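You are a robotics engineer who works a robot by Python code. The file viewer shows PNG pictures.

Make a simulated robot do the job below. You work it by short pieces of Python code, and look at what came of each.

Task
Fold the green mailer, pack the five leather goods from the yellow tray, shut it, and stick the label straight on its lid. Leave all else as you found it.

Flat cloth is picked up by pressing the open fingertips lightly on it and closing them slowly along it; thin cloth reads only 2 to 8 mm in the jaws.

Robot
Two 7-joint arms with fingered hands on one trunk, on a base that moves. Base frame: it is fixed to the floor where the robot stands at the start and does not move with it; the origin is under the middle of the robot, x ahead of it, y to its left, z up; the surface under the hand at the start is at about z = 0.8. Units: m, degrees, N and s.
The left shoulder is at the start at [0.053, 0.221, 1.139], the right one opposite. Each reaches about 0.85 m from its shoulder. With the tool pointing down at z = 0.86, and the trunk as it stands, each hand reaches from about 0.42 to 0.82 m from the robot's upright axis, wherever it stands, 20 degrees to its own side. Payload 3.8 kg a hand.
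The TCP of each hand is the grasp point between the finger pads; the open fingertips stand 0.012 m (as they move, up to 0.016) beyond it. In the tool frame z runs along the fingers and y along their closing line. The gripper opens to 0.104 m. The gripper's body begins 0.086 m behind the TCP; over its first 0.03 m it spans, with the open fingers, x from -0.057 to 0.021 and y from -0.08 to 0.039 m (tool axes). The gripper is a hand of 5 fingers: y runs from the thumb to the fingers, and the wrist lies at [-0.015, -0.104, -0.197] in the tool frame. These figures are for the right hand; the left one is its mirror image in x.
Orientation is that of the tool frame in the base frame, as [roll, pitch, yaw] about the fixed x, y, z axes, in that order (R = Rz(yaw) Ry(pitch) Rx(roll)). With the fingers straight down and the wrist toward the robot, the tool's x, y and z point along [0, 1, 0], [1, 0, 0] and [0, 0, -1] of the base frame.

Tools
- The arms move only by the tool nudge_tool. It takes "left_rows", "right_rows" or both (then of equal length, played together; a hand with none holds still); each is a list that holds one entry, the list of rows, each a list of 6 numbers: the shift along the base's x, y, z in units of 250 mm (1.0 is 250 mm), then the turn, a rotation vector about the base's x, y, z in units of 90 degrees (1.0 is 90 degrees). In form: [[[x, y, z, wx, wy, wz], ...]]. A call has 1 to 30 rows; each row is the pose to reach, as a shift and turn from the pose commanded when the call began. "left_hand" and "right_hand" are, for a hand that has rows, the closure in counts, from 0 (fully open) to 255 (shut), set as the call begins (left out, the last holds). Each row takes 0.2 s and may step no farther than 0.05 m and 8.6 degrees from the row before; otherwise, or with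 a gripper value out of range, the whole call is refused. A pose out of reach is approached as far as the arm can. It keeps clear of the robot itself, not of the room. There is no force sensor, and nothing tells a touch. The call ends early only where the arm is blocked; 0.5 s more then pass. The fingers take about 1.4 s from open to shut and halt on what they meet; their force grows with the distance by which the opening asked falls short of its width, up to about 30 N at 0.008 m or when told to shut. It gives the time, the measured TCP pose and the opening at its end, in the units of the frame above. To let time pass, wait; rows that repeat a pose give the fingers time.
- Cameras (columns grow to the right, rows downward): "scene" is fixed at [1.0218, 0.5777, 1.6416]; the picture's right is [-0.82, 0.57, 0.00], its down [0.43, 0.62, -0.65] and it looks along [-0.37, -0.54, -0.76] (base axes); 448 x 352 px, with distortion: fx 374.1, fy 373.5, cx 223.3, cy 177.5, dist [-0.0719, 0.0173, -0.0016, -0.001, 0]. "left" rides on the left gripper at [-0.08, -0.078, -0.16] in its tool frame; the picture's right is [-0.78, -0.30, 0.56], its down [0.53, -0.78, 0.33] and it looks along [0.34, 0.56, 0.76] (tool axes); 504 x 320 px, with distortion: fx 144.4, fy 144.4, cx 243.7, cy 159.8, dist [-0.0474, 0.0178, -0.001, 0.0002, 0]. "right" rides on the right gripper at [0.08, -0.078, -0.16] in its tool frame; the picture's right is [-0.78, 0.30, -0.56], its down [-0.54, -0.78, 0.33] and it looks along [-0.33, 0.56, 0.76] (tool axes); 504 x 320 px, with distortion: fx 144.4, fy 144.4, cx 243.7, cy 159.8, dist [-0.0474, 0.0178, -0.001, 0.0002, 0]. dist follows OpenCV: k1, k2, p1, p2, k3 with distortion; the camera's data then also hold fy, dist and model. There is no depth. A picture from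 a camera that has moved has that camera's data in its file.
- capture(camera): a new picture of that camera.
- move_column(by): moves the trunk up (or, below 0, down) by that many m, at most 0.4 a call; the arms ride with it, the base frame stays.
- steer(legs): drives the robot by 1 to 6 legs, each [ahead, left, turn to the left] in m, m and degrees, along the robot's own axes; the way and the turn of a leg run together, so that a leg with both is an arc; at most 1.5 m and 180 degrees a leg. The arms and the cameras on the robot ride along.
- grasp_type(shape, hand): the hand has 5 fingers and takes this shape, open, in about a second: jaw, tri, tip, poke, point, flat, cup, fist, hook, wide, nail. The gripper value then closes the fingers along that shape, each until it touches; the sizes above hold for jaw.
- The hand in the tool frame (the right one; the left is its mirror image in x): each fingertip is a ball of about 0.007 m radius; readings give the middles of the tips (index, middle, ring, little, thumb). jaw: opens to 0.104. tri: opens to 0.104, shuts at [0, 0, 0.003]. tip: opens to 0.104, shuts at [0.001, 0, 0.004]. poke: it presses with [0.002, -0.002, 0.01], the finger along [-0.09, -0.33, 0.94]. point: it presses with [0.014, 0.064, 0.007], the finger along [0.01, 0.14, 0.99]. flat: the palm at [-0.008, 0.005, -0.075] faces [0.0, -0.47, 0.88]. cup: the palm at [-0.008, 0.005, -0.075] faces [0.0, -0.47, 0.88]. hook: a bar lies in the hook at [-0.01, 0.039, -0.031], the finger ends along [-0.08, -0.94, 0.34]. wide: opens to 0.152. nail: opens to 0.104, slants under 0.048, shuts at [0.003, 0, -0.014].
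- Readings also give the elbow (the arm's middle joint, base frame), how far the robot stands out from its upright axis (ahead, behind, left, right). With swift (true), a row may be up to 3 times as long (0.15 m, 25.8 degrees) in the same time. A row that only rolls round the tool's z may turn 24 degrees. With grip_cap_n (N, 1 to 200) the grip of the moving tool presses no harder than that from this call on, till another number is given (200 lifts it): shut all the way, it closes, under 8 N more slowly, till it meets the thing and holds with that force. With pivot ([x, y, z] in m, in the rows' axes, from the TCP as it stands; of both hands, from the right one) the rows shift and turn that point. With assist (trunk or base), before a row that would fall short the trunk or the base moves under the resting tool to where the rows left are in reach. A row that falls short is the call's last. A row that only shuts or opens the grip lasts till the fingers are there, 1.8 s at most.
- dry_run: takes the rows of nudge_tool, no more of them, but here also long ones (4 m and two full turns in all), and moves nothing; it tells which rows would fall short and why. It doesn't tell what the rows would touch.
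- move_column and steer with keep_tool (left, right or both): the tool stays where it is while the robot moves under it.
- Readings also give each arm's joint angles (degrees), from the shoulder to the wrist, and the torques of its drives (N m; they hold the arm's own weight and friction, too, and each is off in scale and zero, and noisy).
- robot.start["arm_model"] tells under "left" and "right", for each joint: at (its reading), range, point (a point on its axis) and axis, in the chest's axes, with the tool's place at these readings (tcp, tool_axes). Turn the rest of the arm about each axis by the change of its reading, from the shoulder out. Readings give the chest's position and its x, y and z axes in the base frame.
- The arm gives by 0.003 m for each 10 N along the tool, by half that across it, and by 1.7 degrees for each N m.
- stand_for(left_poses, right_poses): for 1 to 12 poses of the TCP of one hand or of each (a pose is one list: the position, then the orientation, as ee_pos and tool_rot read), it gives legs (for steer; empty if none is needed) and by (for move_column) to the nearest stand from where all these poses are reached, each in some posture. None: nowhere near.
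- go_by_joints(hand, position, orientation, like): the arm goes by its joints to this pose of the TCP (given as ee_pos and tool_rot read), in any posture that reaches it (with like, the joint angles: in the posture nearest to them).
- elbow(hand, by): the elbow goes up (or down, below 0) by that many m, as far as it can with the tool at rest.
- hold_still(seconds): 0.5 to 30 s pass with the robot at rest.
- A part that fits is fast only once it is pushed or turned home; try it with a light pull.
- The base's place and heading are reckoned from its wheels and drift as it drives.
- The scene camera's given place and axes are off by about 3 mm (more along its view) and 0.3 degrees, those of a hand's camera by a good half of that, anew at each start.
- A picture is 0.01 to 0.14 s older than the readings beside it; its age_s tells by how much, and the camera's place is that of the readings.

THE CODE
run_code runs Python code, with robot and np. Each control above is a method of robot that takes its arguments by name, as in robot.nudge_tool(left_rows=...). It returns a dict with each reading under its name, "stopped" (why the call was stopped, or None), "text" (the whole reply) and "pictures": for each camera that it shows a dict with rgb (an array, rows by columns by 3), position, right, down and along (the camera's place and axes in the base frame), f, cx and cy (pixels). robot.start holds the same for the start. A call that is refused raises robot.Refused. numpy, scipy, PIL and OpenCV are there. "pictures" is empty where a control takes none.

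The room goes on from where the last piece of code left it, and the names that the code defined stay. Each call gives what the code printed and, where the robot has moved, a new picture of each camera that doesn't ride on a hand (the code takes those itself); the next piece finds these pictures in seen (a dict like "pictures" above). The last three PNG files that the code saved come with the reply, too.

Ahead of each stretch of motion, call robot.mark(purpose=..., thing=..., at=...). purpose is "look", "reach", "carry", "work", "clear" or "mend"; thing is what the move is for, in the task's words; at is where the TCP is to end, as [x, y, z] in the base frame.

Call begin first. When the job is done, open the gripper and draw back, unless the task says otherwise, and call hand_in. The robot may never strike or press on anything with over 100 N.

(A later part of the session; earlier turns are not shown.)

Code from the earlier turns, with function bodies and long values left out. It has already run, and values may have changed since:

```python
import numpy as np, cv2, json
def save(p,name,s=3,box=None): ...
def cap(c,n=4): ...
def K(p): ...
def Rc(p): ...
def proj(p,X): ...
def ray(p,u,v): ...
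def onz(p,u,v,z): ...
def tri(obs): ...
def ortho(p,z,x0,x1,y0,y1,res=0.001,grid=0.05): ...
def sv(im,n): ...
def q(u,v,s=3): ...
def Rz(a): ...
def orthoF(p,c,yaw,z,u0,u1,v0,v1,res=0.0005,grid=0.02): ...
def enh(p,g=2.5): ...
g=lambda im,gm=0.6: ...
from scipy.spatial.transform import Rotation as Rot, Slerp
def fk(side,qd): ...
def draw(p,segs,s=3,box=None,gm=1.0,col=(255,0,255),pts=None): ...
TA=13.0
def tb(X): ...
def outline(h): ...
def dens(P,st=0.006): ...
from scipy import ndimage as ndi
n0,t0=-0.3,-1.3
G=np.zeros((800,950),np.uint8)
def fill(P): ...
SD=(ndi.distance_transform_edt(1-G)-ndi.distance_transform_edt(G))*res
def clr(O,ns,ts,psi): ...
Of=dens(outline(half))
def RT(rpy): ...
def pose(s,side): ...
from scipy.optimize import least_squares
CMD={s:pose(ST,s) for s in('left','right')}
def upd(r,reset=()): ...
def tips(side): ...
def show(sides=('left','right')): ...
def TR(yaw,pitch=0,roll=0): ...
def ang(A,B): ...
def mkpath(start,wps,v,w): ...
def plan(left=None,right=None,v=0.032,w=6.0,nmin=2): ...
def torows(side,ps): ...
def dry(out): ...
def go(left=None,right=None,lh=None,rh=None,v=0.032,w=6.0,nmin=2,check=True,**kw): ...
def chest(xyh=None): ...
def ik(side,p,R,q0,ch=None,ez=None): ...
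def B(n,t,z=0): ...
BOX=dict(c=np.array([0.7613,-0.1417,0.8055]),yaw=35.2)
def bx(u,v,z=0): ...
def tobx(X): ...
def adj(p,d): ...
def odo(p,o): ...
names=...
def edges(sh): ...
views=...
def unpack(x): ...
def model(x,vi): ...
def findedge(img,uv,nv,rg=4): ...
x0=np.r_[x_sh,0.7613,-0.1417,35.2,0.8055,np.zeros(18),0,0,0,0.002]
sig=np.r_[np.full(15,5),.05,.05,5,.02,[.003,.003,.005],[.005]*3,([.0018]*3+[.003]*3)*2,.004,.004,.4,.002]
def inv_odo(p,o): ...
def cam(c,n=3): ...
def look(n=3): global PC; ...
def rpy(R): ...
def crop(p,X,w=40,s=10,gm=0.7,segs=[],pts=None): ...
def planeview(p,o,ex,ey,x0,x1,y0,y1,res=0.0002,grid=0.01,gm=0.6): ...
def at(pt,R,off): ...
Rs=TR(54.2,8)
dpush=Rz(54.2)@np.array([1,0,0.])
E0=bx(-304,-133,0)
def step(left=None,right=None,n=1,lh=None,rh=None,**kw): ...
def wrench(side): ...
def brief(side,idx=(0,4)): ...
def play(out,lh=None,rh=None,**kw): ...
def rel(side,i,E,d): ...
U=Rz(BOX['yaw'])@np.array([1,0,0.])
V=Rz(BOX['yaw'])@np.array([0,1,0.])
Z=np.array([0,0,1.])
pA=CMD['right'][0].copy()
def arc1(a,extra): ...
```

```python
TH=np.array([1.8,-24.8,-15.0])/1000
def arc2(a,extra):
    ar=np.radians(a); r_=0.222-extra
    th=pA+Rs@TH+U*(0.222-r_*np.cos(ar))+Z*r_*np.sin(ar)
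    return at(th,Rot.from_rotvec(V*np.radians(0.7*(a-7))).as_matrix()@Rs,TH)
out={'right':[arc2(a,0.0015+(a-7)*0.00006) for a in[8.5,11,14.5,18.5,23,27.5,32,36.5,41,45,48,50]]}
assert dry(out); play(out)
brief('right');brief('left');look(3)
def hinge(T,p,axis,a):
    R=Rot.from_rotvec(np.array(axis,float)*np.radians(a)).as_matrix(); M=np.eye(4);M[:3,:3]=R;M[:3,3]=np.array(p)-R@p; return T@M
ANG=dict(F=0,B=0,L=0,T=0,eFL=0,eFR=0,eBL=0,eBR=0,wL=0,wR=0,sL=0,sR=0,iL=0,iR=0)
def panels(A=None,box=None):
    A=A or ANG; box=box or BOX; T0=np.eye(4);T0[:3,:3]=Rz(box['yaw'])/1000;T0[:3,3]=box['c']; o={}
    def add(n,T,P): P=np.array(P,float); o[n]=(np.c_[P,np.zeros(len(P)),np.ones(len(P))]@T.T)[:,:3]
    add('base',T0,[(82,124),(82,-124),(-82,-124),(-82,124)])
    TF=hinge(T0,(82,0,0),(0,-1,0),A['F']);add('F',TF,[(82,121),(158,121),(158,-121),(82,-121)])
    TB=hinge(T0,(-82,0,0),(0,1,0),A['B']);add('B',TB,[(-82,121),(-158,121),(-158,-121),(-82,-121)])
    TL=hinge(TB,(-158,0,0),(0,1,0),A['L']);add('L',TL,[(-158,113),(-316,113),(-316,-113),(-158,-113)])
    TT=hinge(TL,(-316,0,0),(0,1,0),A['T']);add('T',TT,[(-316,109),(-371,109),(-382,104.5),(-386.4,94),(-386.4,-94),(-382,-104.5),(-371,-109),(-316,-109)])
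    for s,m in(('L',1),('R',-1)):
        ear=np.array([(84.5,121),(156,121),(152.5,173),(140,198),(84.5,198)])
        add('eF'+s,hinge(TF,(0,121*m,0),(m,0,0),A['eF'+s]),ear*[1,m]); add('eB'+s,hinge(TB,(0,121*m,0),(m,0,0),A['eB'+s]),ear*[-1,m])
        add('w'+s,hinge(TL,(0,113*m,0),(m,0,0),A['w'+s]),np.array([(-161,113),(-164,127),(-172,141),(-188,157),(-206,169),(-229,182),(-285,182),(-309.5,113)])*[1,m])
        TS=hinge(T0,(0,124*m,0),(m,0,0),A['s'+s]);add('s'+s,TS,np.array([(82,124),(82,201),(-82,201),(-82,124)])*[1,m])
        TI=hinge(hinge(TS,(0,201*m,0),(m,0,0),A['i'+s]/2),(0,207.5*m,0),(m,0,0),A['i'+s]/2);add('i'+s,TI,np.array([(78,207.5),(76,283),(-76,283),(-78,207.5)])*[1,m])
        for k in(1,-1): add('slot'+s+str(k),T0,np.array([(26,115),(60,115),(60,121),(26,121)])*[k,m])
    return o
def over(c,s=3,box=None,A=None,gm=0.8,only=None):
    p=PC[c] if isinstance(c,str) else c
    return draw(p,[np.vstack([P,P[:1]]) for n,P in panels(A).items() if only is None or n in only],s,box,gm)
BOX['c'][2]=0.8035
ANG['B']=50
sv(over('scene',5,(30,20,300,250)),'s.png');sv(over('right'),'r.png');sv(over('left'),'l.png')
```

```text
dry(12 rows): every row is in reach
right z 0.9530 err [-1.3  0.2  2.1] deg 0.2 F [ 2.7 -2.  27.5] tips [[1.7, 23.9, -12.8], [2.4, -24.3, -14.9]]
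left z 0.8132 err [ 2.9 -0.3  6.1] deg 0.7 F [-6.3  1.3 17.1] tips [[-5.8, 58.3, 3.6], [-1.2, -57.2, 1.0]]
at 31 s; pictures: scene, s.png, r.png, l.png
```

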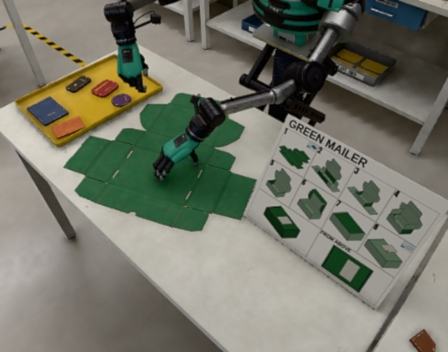

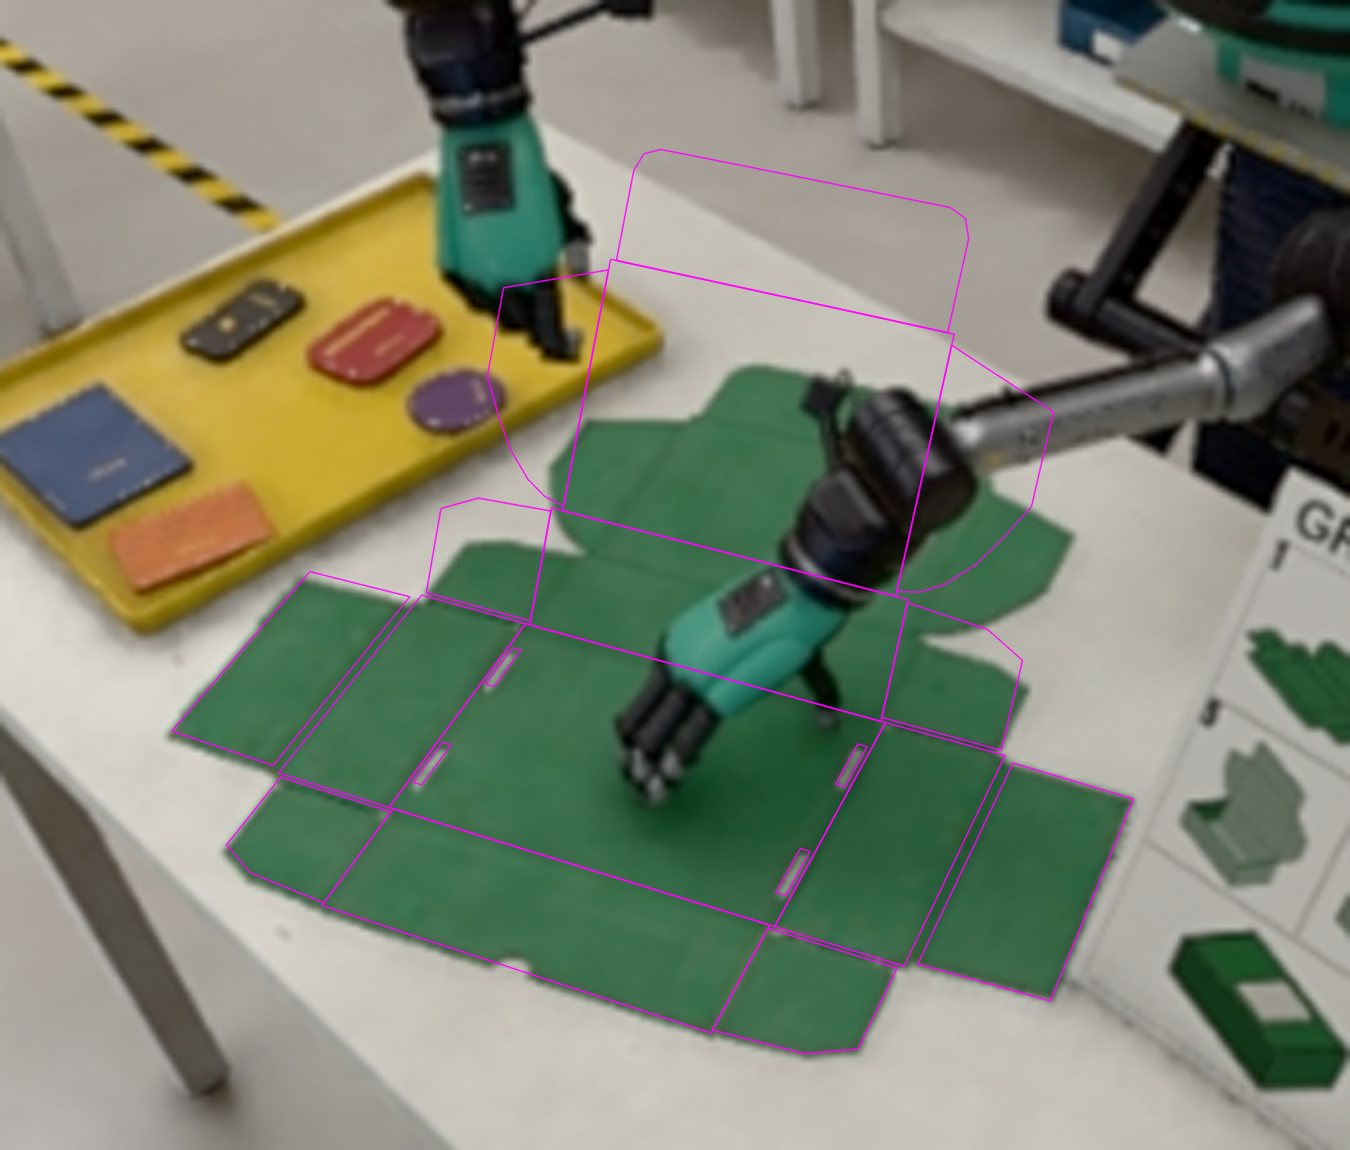

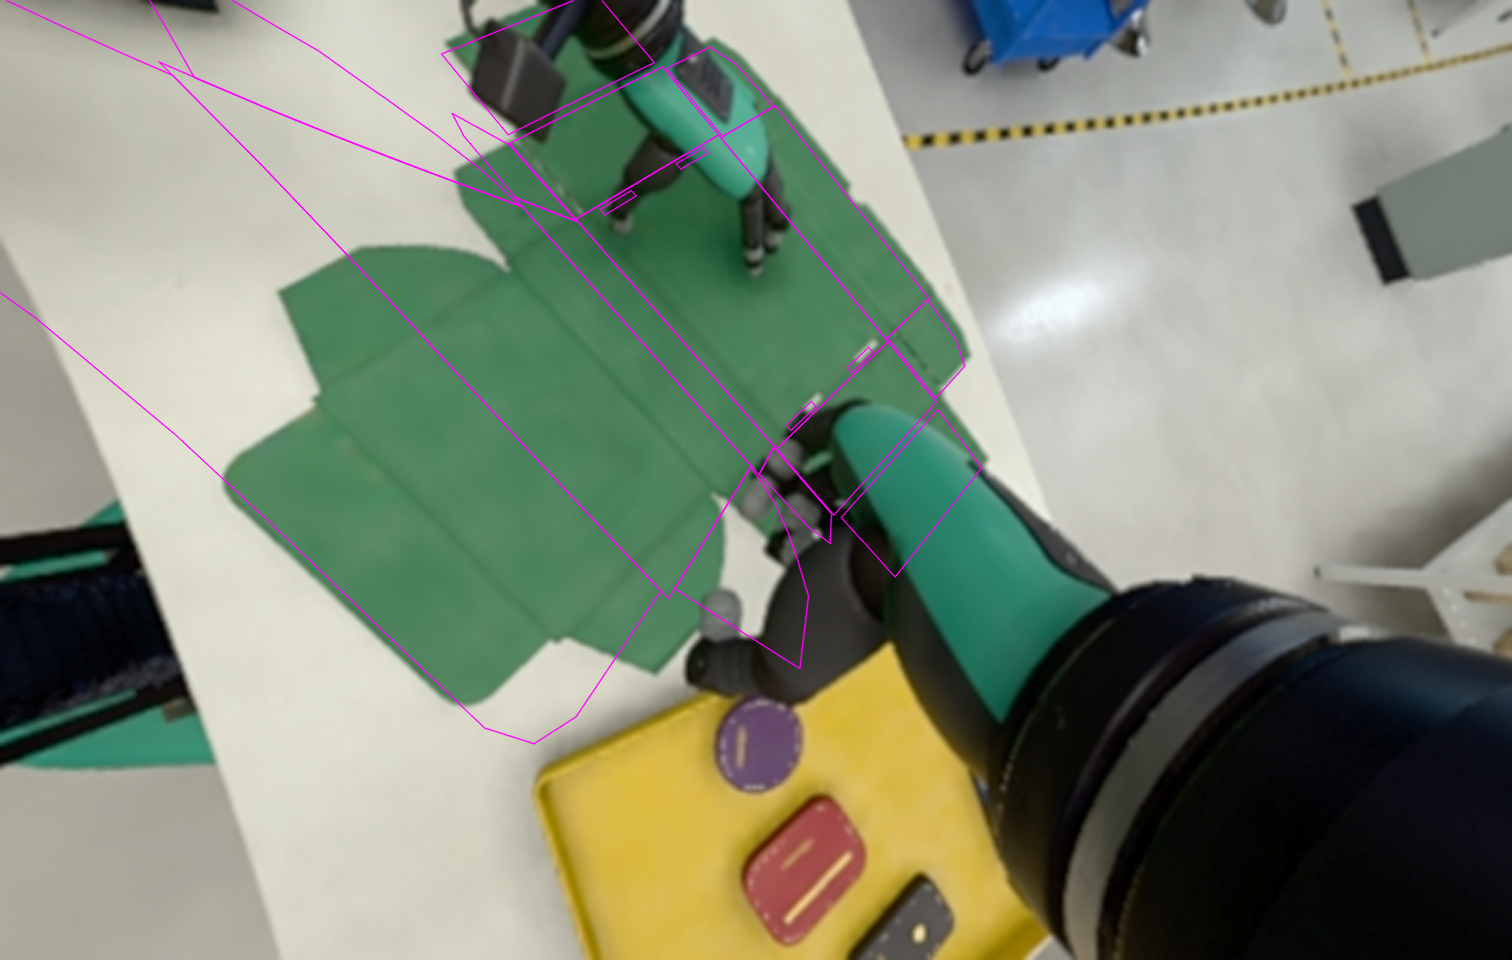

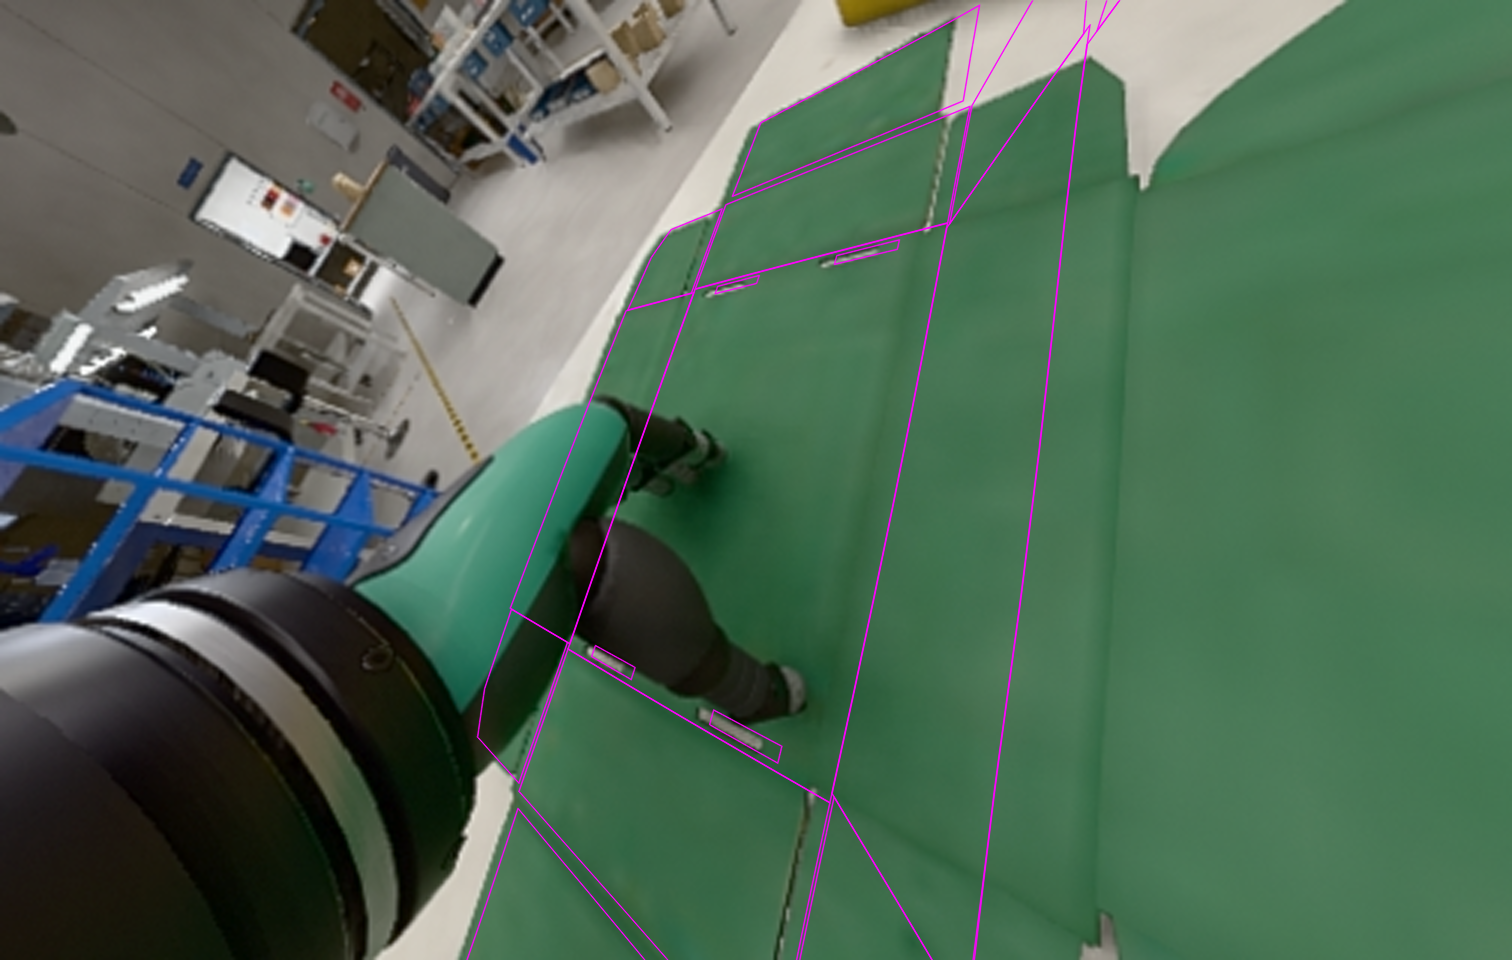

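```python
def samples(PN,step=0.012,counts=None):
    X=[];T=[];C=[];cn=[];k=0
    for n,P in PN.items():
        if n.startswith('slot'): continue
        c=P.mean(0)
        for i in range(len(P)):
            a,b=P[i],P[(i+1)%len(P)]; m=counts[k] if counts else max(1,int(np.linalg.norm(b-a)/step)); cn.append(m);k+=1
            s=(np.arange(m)+0.5)/m; X.append(a+s[:,None]*(b-a)); T.append(np.tile((b-a)/np.linalg.norm(b-a),(m,1))); C.append(np.tile(c,(m,1)))
    return np.vstack(X),np.vstack(T),np.vstack(C),cn
_,_,_,CNT=samples(panels())
def isgreen(a):
    a=a.astype(np.float32); r,g_,b=a[...,0],a[...,1],a[...,2]
    return (g_>r*1.22)&(g_>b*1.18)&(g_>22)&(r>0.25*g_)&(b<r*1.75+6)
def silh(p,PN,s=2):
    H,W=p['rgb'].shape[:2]; m=np.zeros((H*s,W*s),np.uint8)
    for n,P in PN.items():
        uv=proj(p,dens(P,0.01)); uv=uv[np.abs(uv).max(1)<3000]
        if len(uv)>2: cv2.fillPoly(m,[np.round(((uv+0.5)*s-0.5)*8).astype(np.int32)],1,cv2.LINE_8,3)
    return cv2.morphologyEx(m,cv2.MORPH_CLOSE,np.ones((9,9),np.uint8))
def fit(keys=(),cams=('scene','left','right'),posefit=True,rgs=(6,4,2.5,2),apply=True,wts=dict(scene=0.7,left=1,right=1),verbose=True):
    keys=list(keys); x0=np.r_[BOX['c'][:2],BOX['yaw'],[ANG[k] for k in keys]]; sg=np.r_[[0.02,0.02,5] if posefit else [1e-6,1e-6,1e-4],[20]*len(keys)]; y=np.zeros(len(x0))
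    def mk(y):
        x=x0+y*sg; A=dict(ANG); A.update(zip(keys,x[3:])); return A,dict(c=np.array([x[0],x[1],BOX['c'][2]]),yaw=x[2])
    for rg in rgs:
        PN=panels(*mk(y)); X,T,C,_=samples(PN,counts=CNT); obs=[]
        for c in cams:
            p=PC[c]; H,W=p['rgb'].shape[:2]; uv=proj(p,X); tv=proj(p,X+T*0.001)-uv; nv=np.c_[tv[:,1],-tv[:,0]]; nv/=np.linalg.norm(nv,axis=1)[:,None]+1e-9
            nv*=np.sign(((uv-proj(p,X+(C-X)*0.03))*nv).sum(1))[:,None]
            ok=(uv[:,0]>5)&(uv[:,0]<W-6)&(uv[:,1]>5)&(uv[:,1]<H-6); uv[~ok]=10
            m=silh(p,PN); o=np.round((uv+nv*2.5+0.5)*2-0.5).astype(int); ok&=m[o[:,1],o[:,0]]==0
            s=np.arange(-rg-2,rg+2.01,0.25); XY=(uv[:,None]+s[None,:,None]*nv[:,None]).astype(np.float32)
            pr=cv2.remap(p['rgb'].astype(np.float32),XY[...,0],XY[...,1],cv2.INTER_CUBIC); lum=pr@np.float32([.7,.1,.2])
            gr=ndi.gaussian_filter1d(lum,2.5,axis=1,order=1); gi=isgreen(pr); sc=gr[:,8:-8]*(gi[:,:-16]&~gi[:,16:]); k=sc.argmax(1)+8; i=np.arange(len(uv))
            a,b,c_=gr[i,k-1],gr[i,k],gr[i,k+1]; off=s[k]+0.25*np.clip(0.5*(a-c_)/(a-2*b+c_-1e-9),-1,1)
            ok&=(sc.max(1)>2.0)&(pr[i,k+8,0]>95)
            obs.append((p,ok,(uv+off[:,None]*nv)[ok],nv[ok],wts[c]))
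        def res(y):
            X=samples(panels(*mk(y)),counts=CNT)[0]
            return np.concatenate([y]+[((proj(p,X[ok])-e)*nv).sum(1)*w/0.5 for p,ok,e,nv,w in obs])
        s_=least_squares(res,y,loss='cauchy',f_scale=1.5,max_nfev=12,diff_step=None); y=s_.x
    sd=np.sqrt(np.diag(np.linalg.inv(s_.jac.T@s_.jac+1e-9*np.eye(len(y)))))*sg; A,bo=mk(y)
    if verbose: print('fit c',bo['c'],'yaw %.2f'%bo['yaw'],'tbl',tb(bo['c'])[:2],{k:'%.1f±%.1f'%(A[k],sd[3+i]) for i,k in enumerate(keys)},'n',[int(o[1].sum()) for o in obs],'med px %.2f'%(np.median(np.abs(s_.fun[len(y):]))*0.5))
    if apply: ANG.update(A); BOX.update(bo)
ANG['B']=0
for c in['scene','left','right']: fit(cams=[c],apply=False)
fit(['B','L','T','wL','wR'])
```

```text
fit c [ 0.7585 -0.1391  0.8035] yaw 35.84 tbl [ 0.7078 -0.3062] {} n [150] med px 0.14
fit c [ 0.764  -0.1369  0.8035] yaw 35.60 tbl [ 0.7136 -0.3053] {} n [67] med px 0.18
fit c [ 0.7591 -0.1344  0.8035] yaw 35.70 tbl [ 0.7094 -0.3017] {} n [116] med px 1.04
fit c [ 0.762  -0.1355  0.8035] yaw 35.78 tbl [ 0.712  -0.3034] {'B': '2.1±0.5', 'L': '-1.2±0.8', 'T': '0.2±1.2', 'wL': '0.8±0.8', 'wR': '-1.2±1.2'} n [149, 65, 117] med px 0.40
at 31 s; pictures: none, as the robot has not moved
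```

```python
x0[18]=0.8032; sig[18]=0.0004; x0[40]=0.0015; sig[40]=0.0003; x=x0.copy()
sig[19:22]=[.004,.004,.008]
for it in range(4):
    obs=[findedge(views[i][1]['rgb'],*model(x,i),rg=4 if it<2 else 2) for i in range(5)]
    def res(y):
        xx=x0+y*sig; r=[y]
        for i,(e,ok) in enumerate(obs):
            uv,nv=model(xx,i); r.append((((uv-e)*nv).sum(1)/0.6)[ok])
        return np.concatenate(r)
    s=least_squares(res,(x-x0)/sig,loss='soft_l1',max_nfev=15); x=x0+s.x*sig
print(np.sqrt(np.mean(s.fun[41:]**2))*0.6)
sh,ps,CD,od,th=unpack(x); print({k:round(float(v),1) for k,v in zip(names,sh)}); print(ps,CD,od,th); ODO=od.copy()
BOX['c'][2]=0.803
look(3)
for c in['scene','left','right']: fit(['B'],cams=[c],apply=False)
fit(['B','L'])
sv(orthoF(enh(PC['scene'],1),(0,0),TA,0.802,0.22,0.95,-0.7,0.05,0.0006,0.02),'b.png')
sv(orthoF(enh(PC['right'],1),(0,0),TA,0.802,0.22,0.95,-0.7,0.05,0.0006,0.02),'c.png')
```

```text
0.20649693984341985
{'f_top': 158.2, 'f_ear_v': 121.0, 'ear_tip': 198.2, 'ear_top2': 153.0, 'ear_top3': 141.0, 'ear_ch': 172.0, 'sw_u': 82.0, 'in_u': 76.7, 'in_v': 284.6, 'wing_v': 182.4, 'wing_u0': -230.0, 'wing_u1': -285.8, 'wing_u2': -310.3, 'tuck_v': 109.4, 'tuck_u': -387.6}
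[ 0.7576 -0.1436 35.0008  0.8034] {'scene': array([ 0.002 , -0.0006,  0.0065, -0.0005,  0.0006, -0.0003]), 'left': array([ 0.0033,  0.0003,  0.0016, -0.0026,  0.0062,  0.0018]), 'right': array([-0.0011, -0.0004,  0.0008, -0.0047,  0.0019, -0.0034])} [ 0.0006  0.0005 -0.2241] 0.0013780265763423515
fit c [ 0.7598 -0.1366  0.803 ] yaw 35.81 tbl [ 0.7096 -0.304 ] {'B': '1.1±0.2'} n [152] med px 0.12
fit c [ 0.7606 -0.1351  0.803 ] yaw 35.93 tbl [ 0.7107 -0.3027] {'B': '0.5±0.7'} n [66] med px 0.43
fit c [ 0.7613 -0.1361  0.803 ] yaw 35.94 tbl [ 0.7112 -0.3039] {'B': '1.8±0.1'} n [117] med px 0.46
fit c [ 0.7607 -0.1358  0.803 ] yaw 35.94 tbl [ 0.7106 -0.3034] {'B': '0.2±0.5', 'L': '0.7±0.7'} n [150, 65, 116] med px 0.35
at 34 s; pictures: b.png, c.png
```

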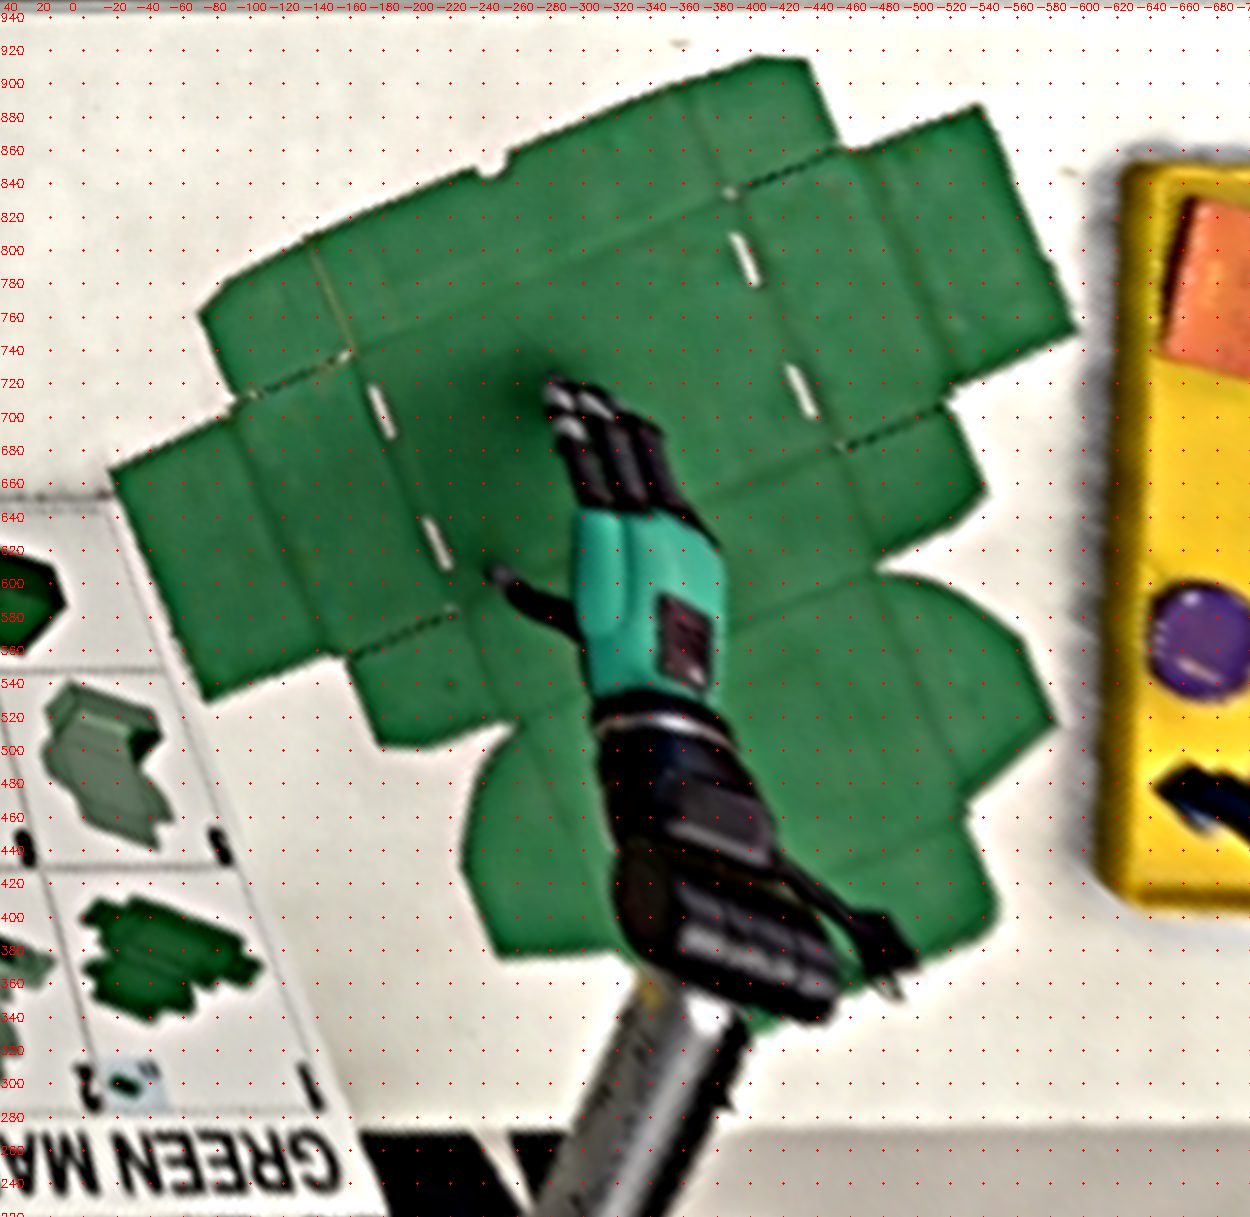

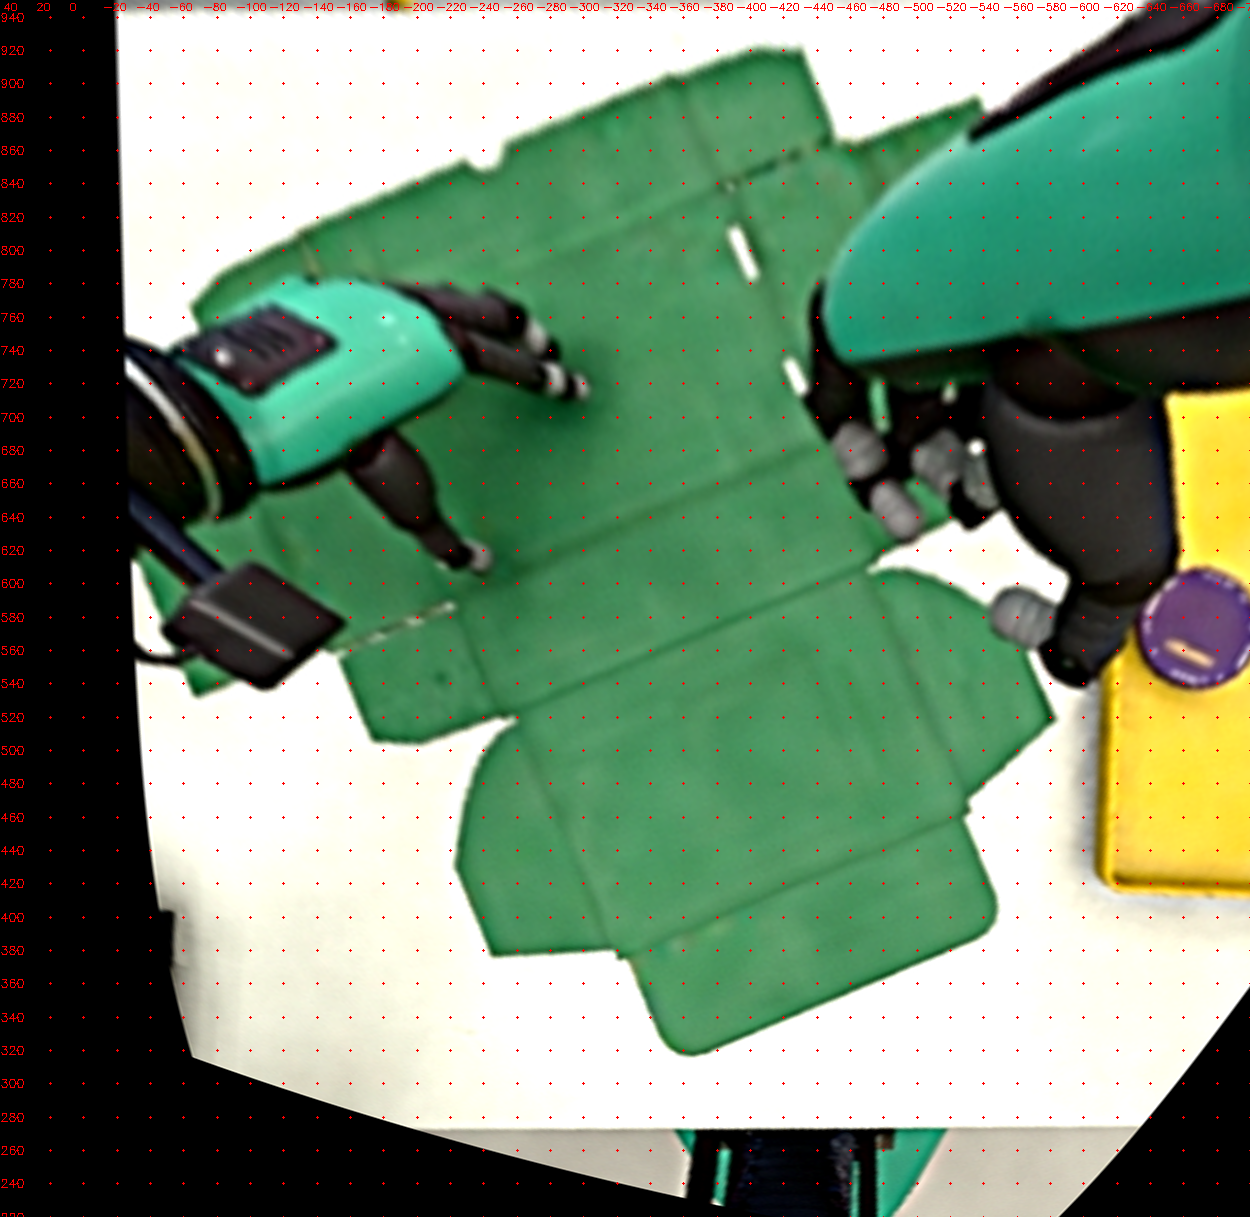

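```python
def carry(side,poses):
    """waypoints of a hand that stays fixed on the blank while its centre and heading (table frame) go through poses"""
    p0,R0=CMD[side]; o=[]
    for n,t,psi in poses:
        Rr_=Rz(psi+TA-BOX['yaw']); c=B(n,t,BOX['c'][2]); o.append((Rr_@(p0-BOX['c'])+c,Rr_@R0))
    return o
def setbox(n,t,psi): BOX['c']=B(n,t,BOX['c'][2]); BOX['yaw']=psi+TA
ANG.update(B=0.5,L=0)
robot.mark(purpose='mend',thing='green mailer: slide the lid out over the table edge',at=list(map(float,carry('left',[(0.60,-0.315,3)])[0][0])))
path=[(0.712,-0.313,21.5),(0.708,-0.317,16),(0.695,-0.318,10)]
go(left=carry('left',path),v=0.008,w=2.5)
setbox(*path[-1]); show(['left']); brief('left'); look(2); fit(rgs=(10,6,3,2))
sv(over('scene',4,(0,20,300,250)),'s.png')
```

```text
dry(7 rows): every row is in reach
t 35.7 stopped None base [0.0358, -0.3801, 13.1] chest [0.0492, -0.3748, 1.1452]
left jaw pos [ 0.7004 -0.1187  0.8132] rot [179.0, -0.2, 62.4] err_mm [ 1.8 -2.4  6.1] deg 0.4 gap 0.0922
   q [65.5, 8.2, -29.6, 44.3, 47.2, -61.7, -30.8] elbow [0.284, -0.0634, 1.0034] tq [11.05, 2.3, 0.97, 2.68, -0.59, -0.45, -0.15]
   tips [[-5.8, 58.3, 3.6], [10.2, 59.7, 4.5], [28.4, 59.5, 0.2], [43.3, 57.5, -19.6], [-2.2, -53.1, 1.7]]
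left z 0.8132 err [ 1.8 -2.4  6.1] deg 0.4 F [-6.3  4.7 16.9] tips [[-5.8, 58.3, 3.6], [-2.2, -53.1, 1.7]]
fit c [ 0.7597 -0.1362  0.803 ] yaw 35.95 tbl [ 0.7096 -0.3036] {} n [152, 64, 113] med px 0.22
at 36 s; pictures: scene, s.png
```

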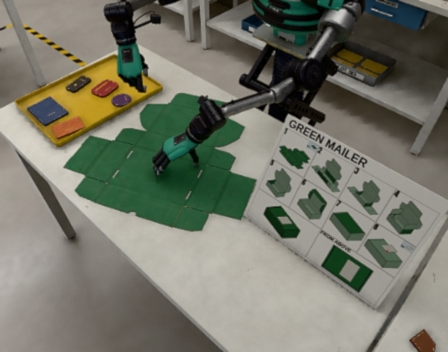

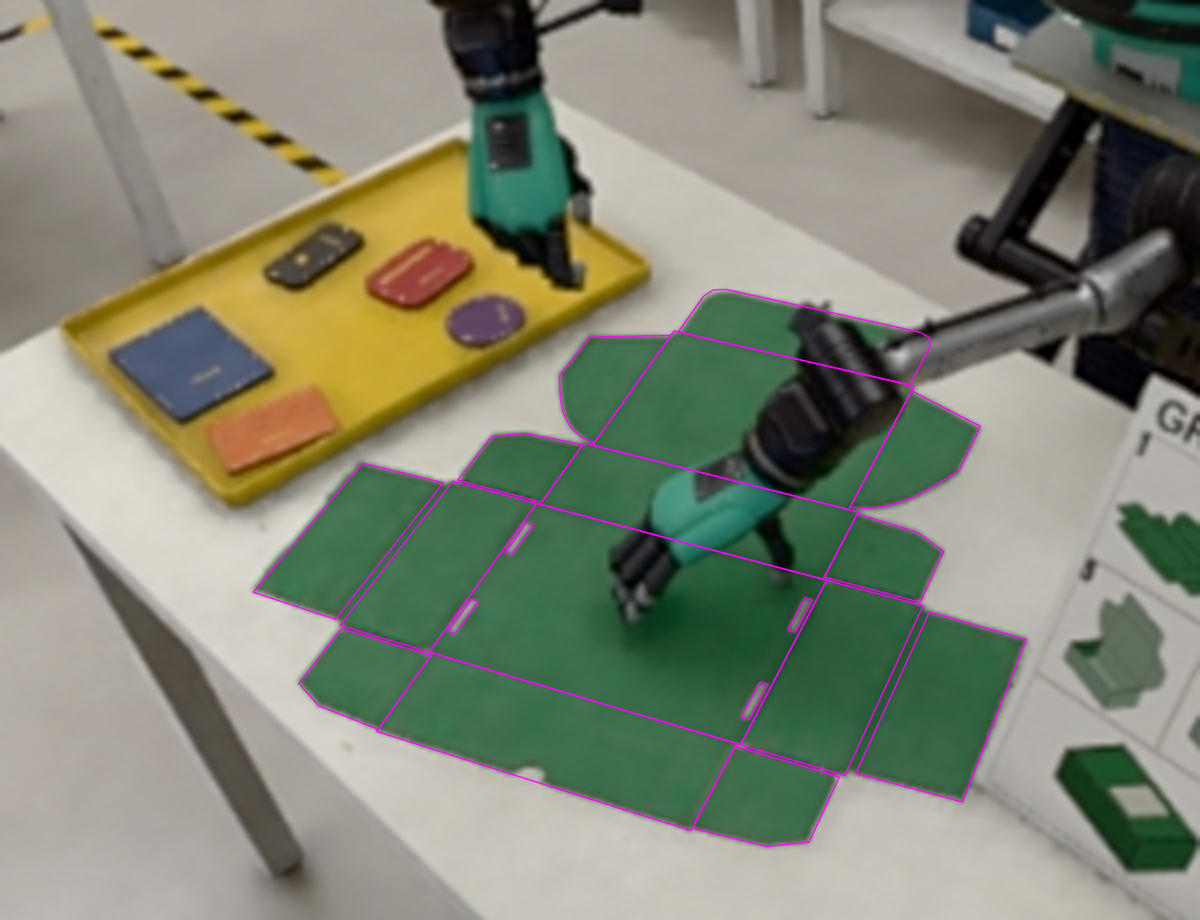

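```python
robot.mark(purpose='mend',thing='green mailer: press on it with the finger pads',at=list(map(float,bx(-15,105,-3))))
RL=TR(BOX['yaw']-50,0)
go(left=[(CMD['left'][0]+[0,0,0.014],None),(bx(-15,105,22),RL)],v=0.025)
upd(robot.grasp_type(shape='wide',hand='left'))
show(['left']); print(tobx(tips('left')))
look(2); sv(crop(PC['right'],tips('left').mean(0),50,12,0.6,pts=tips('left')),'a.png')
```

```text
dry(4 rows): every row is in reach
t 38.6 stopped None base [0.0357, -0.38, 13.2] chest [0.0494, -0.3753, 1.1447]
left wide pos [ 0.6882 -0.0612  0.826 ] rot [179.9, 0.1, 76.0] err_mm [ 2.3 -1.2  1. ] deg 0.2 gap 0.1507
   q [61.6, 14.8, -28.2, 54.7, 40.7, -64.3, -15.2] elbow [0.2647, -0.0372, 0.9864] tq [16.91, 0.4, 3.54, 6.65, 0.22, 0.93, 0.05]
   tips [[-6.0, 82.0, -13.4], [11.4, 81.8, -11.8], [27.9, 79.8, -14.1], [43.8, 72.7, -31.9], [-1.1, -82.4, -14.8]]
[[ 34.3006  36.0761  36.5535]
 [ 47.4902  47.4222  34.9228]
 [ 58.8334  59.5766  37.1905]
 [ 66.4389  75.2867  54.9503]
 [-67.7408 165.0709  37.6581]]
at 39 s; pictures: scene, a.png
```

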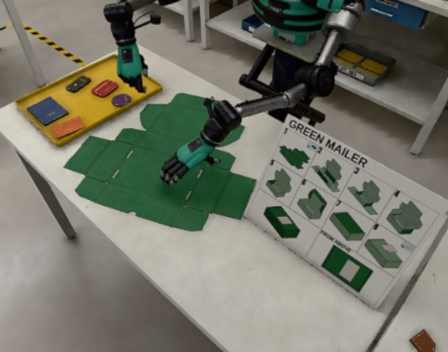

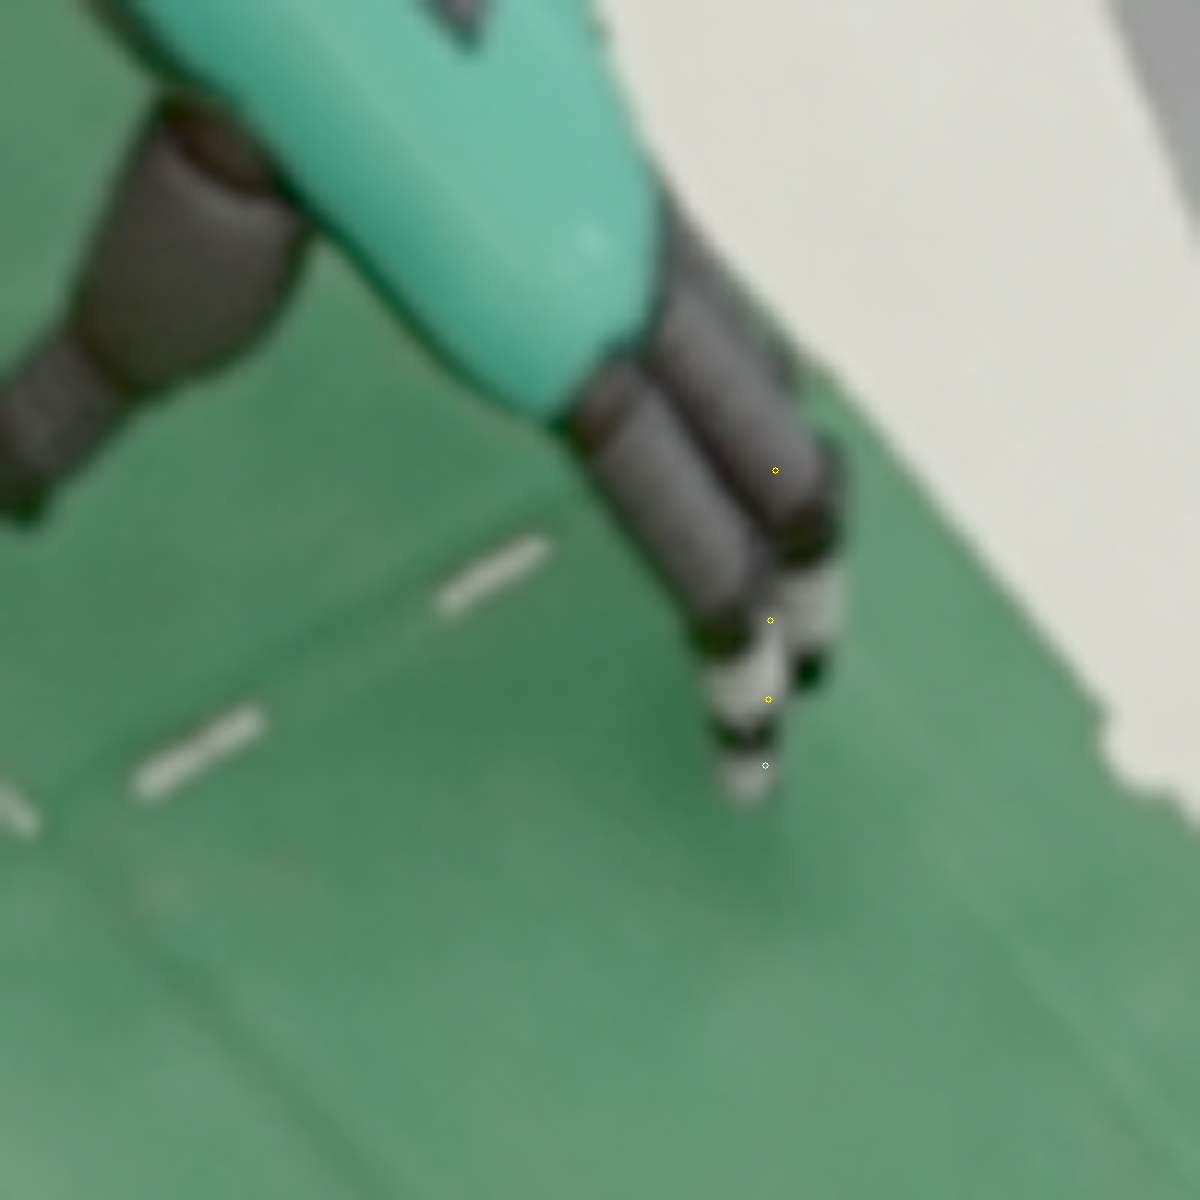

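```python
G[:]=0
fill([(0.465,-0.018),(0.66,-0.016),(0.66,0.375),(0.465,0.375)])
fill([(0.315,-0.054),(0.405,-0.054),(0.405,0.11),(0.315,0.11)])
fill([(0.42,-0.606),(0.86,-0.621),(0.85,-0.96),(0.41,-0.945)])
SD=(ndi.distance_transform_edt(1-G)-ndi.distance_transform_edt(G))*res if False else (ndi.distance_transform_edt(1-G)-ndi.distance_transform_edt(G))*0.002
def clr(O,ns,ts,psi,rs=0.002):
    P=O@Rz(psi)[:2,:2].T
    i=np.round((ns[:,None,None]+P[:,0]-n0)/rs).astype(int); j=np.round((ts[None,:,None]+P[:,1]-t0)/rs).astype(int)
    return SD[np.clip(i,0,799),np.clip(j,0,949)].min(-1)
def fill(P): cv2.fillPoly(G,[np.round((np.array(P)-[n0,t0])/0.002)[:,::-1].astype(np.int32)],1)
```

```text
Traceback (most recent call last):
  File "code30", line 3, in <module>
    fill([(0.465,-0.018),(0.66,-0.016),(0.66,0.375),(0.465,0.375)])
    ~~~~^^^^^^^^^^^^^^^^^^^^^^^^^^^^^^^^^^^^^^^^^^^^^^^^^^^^^^^^^^^
  File "code8", line 12, in fill
    def fill(P): cv2.fillPoly(G,[np.round((np.array(P)-[n0,t0])/res)[:,::-1].astype(np.int32)],1)
                                          ~~~~~~~~~~~~~~~~~~~~~^~~~
TypeError: unsupported operand type(s) for /: 'float' and 'function'
at 39 s; pictures: none, as the robot has not moved
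```

```python
def fill(P): cv2.fillPoly(G,[np.round((np.array(P)-[n0,t0])/0.002)[:,::-1].astype(np.int32)],1)
G[:]=0
fill([(0.465,-0.018),(0.66,-0.016),(0.66,0.375),(0.465,0.375)])
fill([(0.315,-0.054),(0.405,-0.054),(0.405,0.11),(0.315,0.11)])
fill([(0.42,-0.606),(0.86,-0.621),(0.85,-0.96),(0.41,-0.945)])
SD=(ndi.distance_transform_edt(1-G)-ndi.distance_transform_edt(G))*0.002
def clr(O,ns,ts,psi,rs=0.002):
    P=O@Rz(psi)[:2,:2].T
    i=np.round((ns[:,None,None]+P[:,0]-n0)/rs).astype(int); j=np.round((ts[None,:,None]+P[:,1]-t0)/rs).astype(int)
    return SD[np.clip(i,0,799),np.clip(j,0,949)].min(-1)
ns=np.arange(0.56,0.72,0.02); ts=np.arange(-0.35,-0.28,0.002)
print('   ',ns)
for psi in range(20,32,2): print(psi,' '.join('%3d@%4d'%(1000*r.max(),1000*ts[r.argmax()]) for r in clr(Of,ns,ts,psi)))
RL=TR(BOX['yaw']-50,0.9); brief('left',(0,1,4))
go(left=[(bx(-15,105,0),RL),(bx(-15,105,-12),RL,0.005)],v=0.015); brief('left',(0,1,4))
path=[(0.706,-0.311,23),(0.688,-0.314,23.5)]
go(left=carry('left',path),v=0.008,w=2.5)
brief('left',(0,1,4)); look(2); setbox(0.70,-0.309,23.2); fit(rgs=(10,6,3,2))
```

```text
[0.56 0.58 0.6  0.62 0.64 0.66 0.68 0.7 ]
20   4@-315   4@-315   6@-313   6@-315   6@-315   6@-315   7@-315  10@-313
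22   4@-315   4@-315   4@-313   6@-315   6@-315   6@-315   8@-315   8@-315
24   6@-315   6@-315   8@-315   8@-315   8@-315   8@-315  10@-315  10@-315
26   8@-315   8@-315   4@-311   4@-309   6@-311   6@-311   6@-311   8@-311
28  10@-313   4@-309   2@-307   2@-307   4@-307   4@-307   4@-307   6@-307
30   6@-307  -2@-303  -2@-303   2@-303   2@-303   2@-303   4@-303   4@-303
left z 0.8260 err [ 2.3 -1.2  1. ] deg 0.2 F [-3.1  1.8 24.7] tips [[-6.0, 82.0, -13.4], [11.4, 81.8, -11.8], [-1.1, -82.4, -14.8]]
dry(5 rows): every row is in reach
left z 0.7959 err [ 2.2 -1.8  4.9] deg 0.3 F [-3.8  1.4 19. ] tips [[-6.8, 82.8, -14.1], [11.6, 82.8, -13.5], [-0.3, -83.1, -15.4]]
dry(5 rows): every row is in reach
left z 0.7949 err [3.1 0.1 3.9] deg 0.4 F [-5.8  2.3 17.4] tips [[-6.8, 82.8, -14.1], [9.4, 84.4, -13.5], [-1.4, -83.5, -14.7]]
fit c [ 0.7503 -0.1407  0.803 ] yaw 38.60 tbl [ 0.6994 -0.3059] {} n [149, 46, 117] med px 0.25
at 41 s; pictures: scene
```

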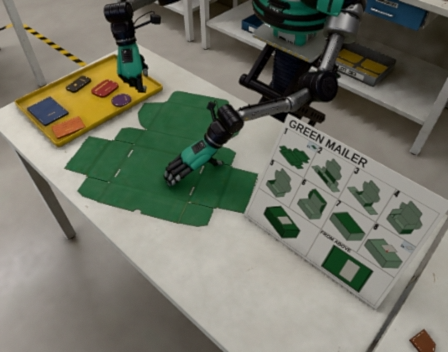

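```python
robot.mark(purpose='mend',thing='green mailer: slide it toward the table edge with the flat hand',at=list(map(float,bx(-75,60,20))))
RL=TR(BOX['yaw']-55,-12)
go(left=[(CMD['left'][0]+[0,0,0.018],None),(bx(-70,55,38),RL)],v=0.03)
upd(robot.grasp_type(shape='flat',hand='left'))
show(['left']); print(tobx(tips('left')))
look(2); fit(rgs=(4,2))
sv(np.hstack([crop(PC['right'],tips('left').mean(0),60,7,0.6,pts=tips('left')),crop(PC['scene'],tips('left').mean(0),60,7,0.6,pts=tips('left'))]),'a.png')
```

```text
dry(5 rows): every row is in reach
t 43.8 stopped None base [0.0357, -0.38, 13.2] chest [0.0493, -0.3755, 1.1461]
left flat pos [ 0.6621 -0.1411  0.8399] rot [-168.0, 0.0, 73.8] err_mm [ 0.8  0.3 -1.1] deg 0.2 gap 0.0957
   q [66.1, 7.4, -33.9, 54.6, 35.6, -78.6, -6.5] elbow [0.2869, -0.0716, 1.0036] tq [17.58, -1.05, 3.58, 6.46, 0.07, 0.87, 0.08]
   tips [[-11.6, 94.7, -22.7], [11.1, 103.9, -18.5], [33.6, 94.9, -22.6], [53.7, 75.7, -37.3], [-53.5, 49.6, -45.8]]
[[-22.5137 -31.4995  39.4147]
 [  0.7199 -25.0561  33.3937]
 [ 14.5239  -5.5904  39.2753]
 [ 21.8865  18.8443  57.646 ]
 [-79.412  -23.5245  71.3867]]
fit c [ 0.7506 -0.1411  0.803 ] yaw 38.79 tbl [ 0.6996 -0.3063] {} n [154, 87, 111] med px 0.31
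at 44 s; pictures: scene, a.png
```

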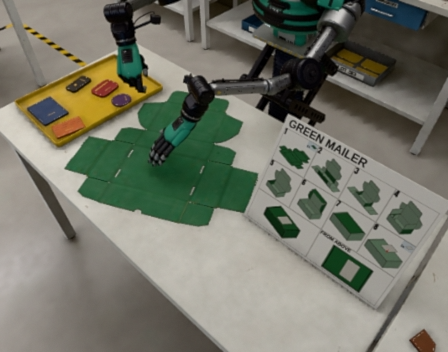

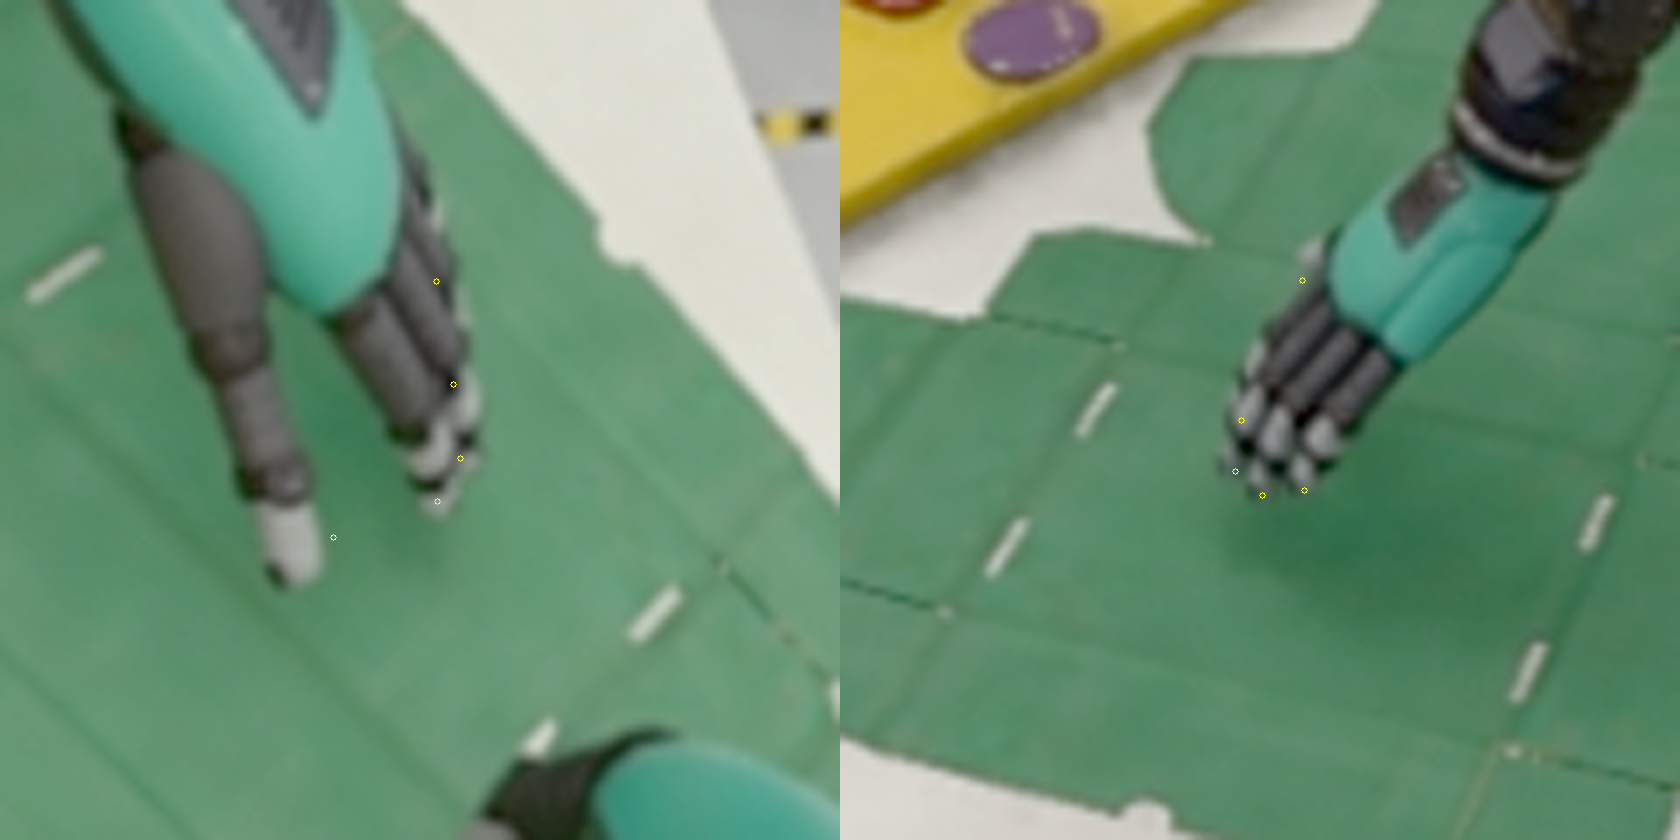

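```python
brief('left',(0,1,2))
p0=CMD['left'][0].copy()
go(left=[(p0-U*0.012+[0,0,-0.022],None),(p0-U*0.012+[0,0,-0.036],None,0.006)],v=0.015); brief('left',(0,1,2))
go(left=[(CMD['left'][0]+B(-0.008,-0.007),None),(CMD['left'][0]+B(-0.03,-0.009),None)],v=0.008)
brief('left',(0,1,2)); look(2); setbox(0.678,-0.312,25.8); fit(rgs=(10,6,3,2))
```

```text
left z 0.8399 err [ 0.8  0.3 -1.1] deg 0.2 F [-0.5  1.9 26.6] tips [[-11.6, 94.7, -22.7], [11.1, 103.9, -18.5], [33.6, 94.9, -22.6]]
dry(6 rows): every row is in reach
left z 0.8065 err [ 0.5 -0.5  1.5] deg 1.0 F [-0.5  1.4 20.5] tips [[-11.5, 95.7, -25.4], [11.1, 108.2, -21.6], [33.3, 96.6, -23.7]]
dry(6 rows): every row is in reach
left z 0.8073 err [ 3.  -0.5  2.3] deg 1.1 F [-4.1  2.4 20.3] tips [[-11.5, 95.7, -25.4], [9.8, 107.2, -21.9], [33.3, 96.6, -23.7]]
fit c [ 0.7351 -0.1504  0.803 ] yaw 37.94 tbl [ 0.6825 -0.3119] {} n [151, 70, 118] med px 0.28
at 47 s; pictures: scene
```

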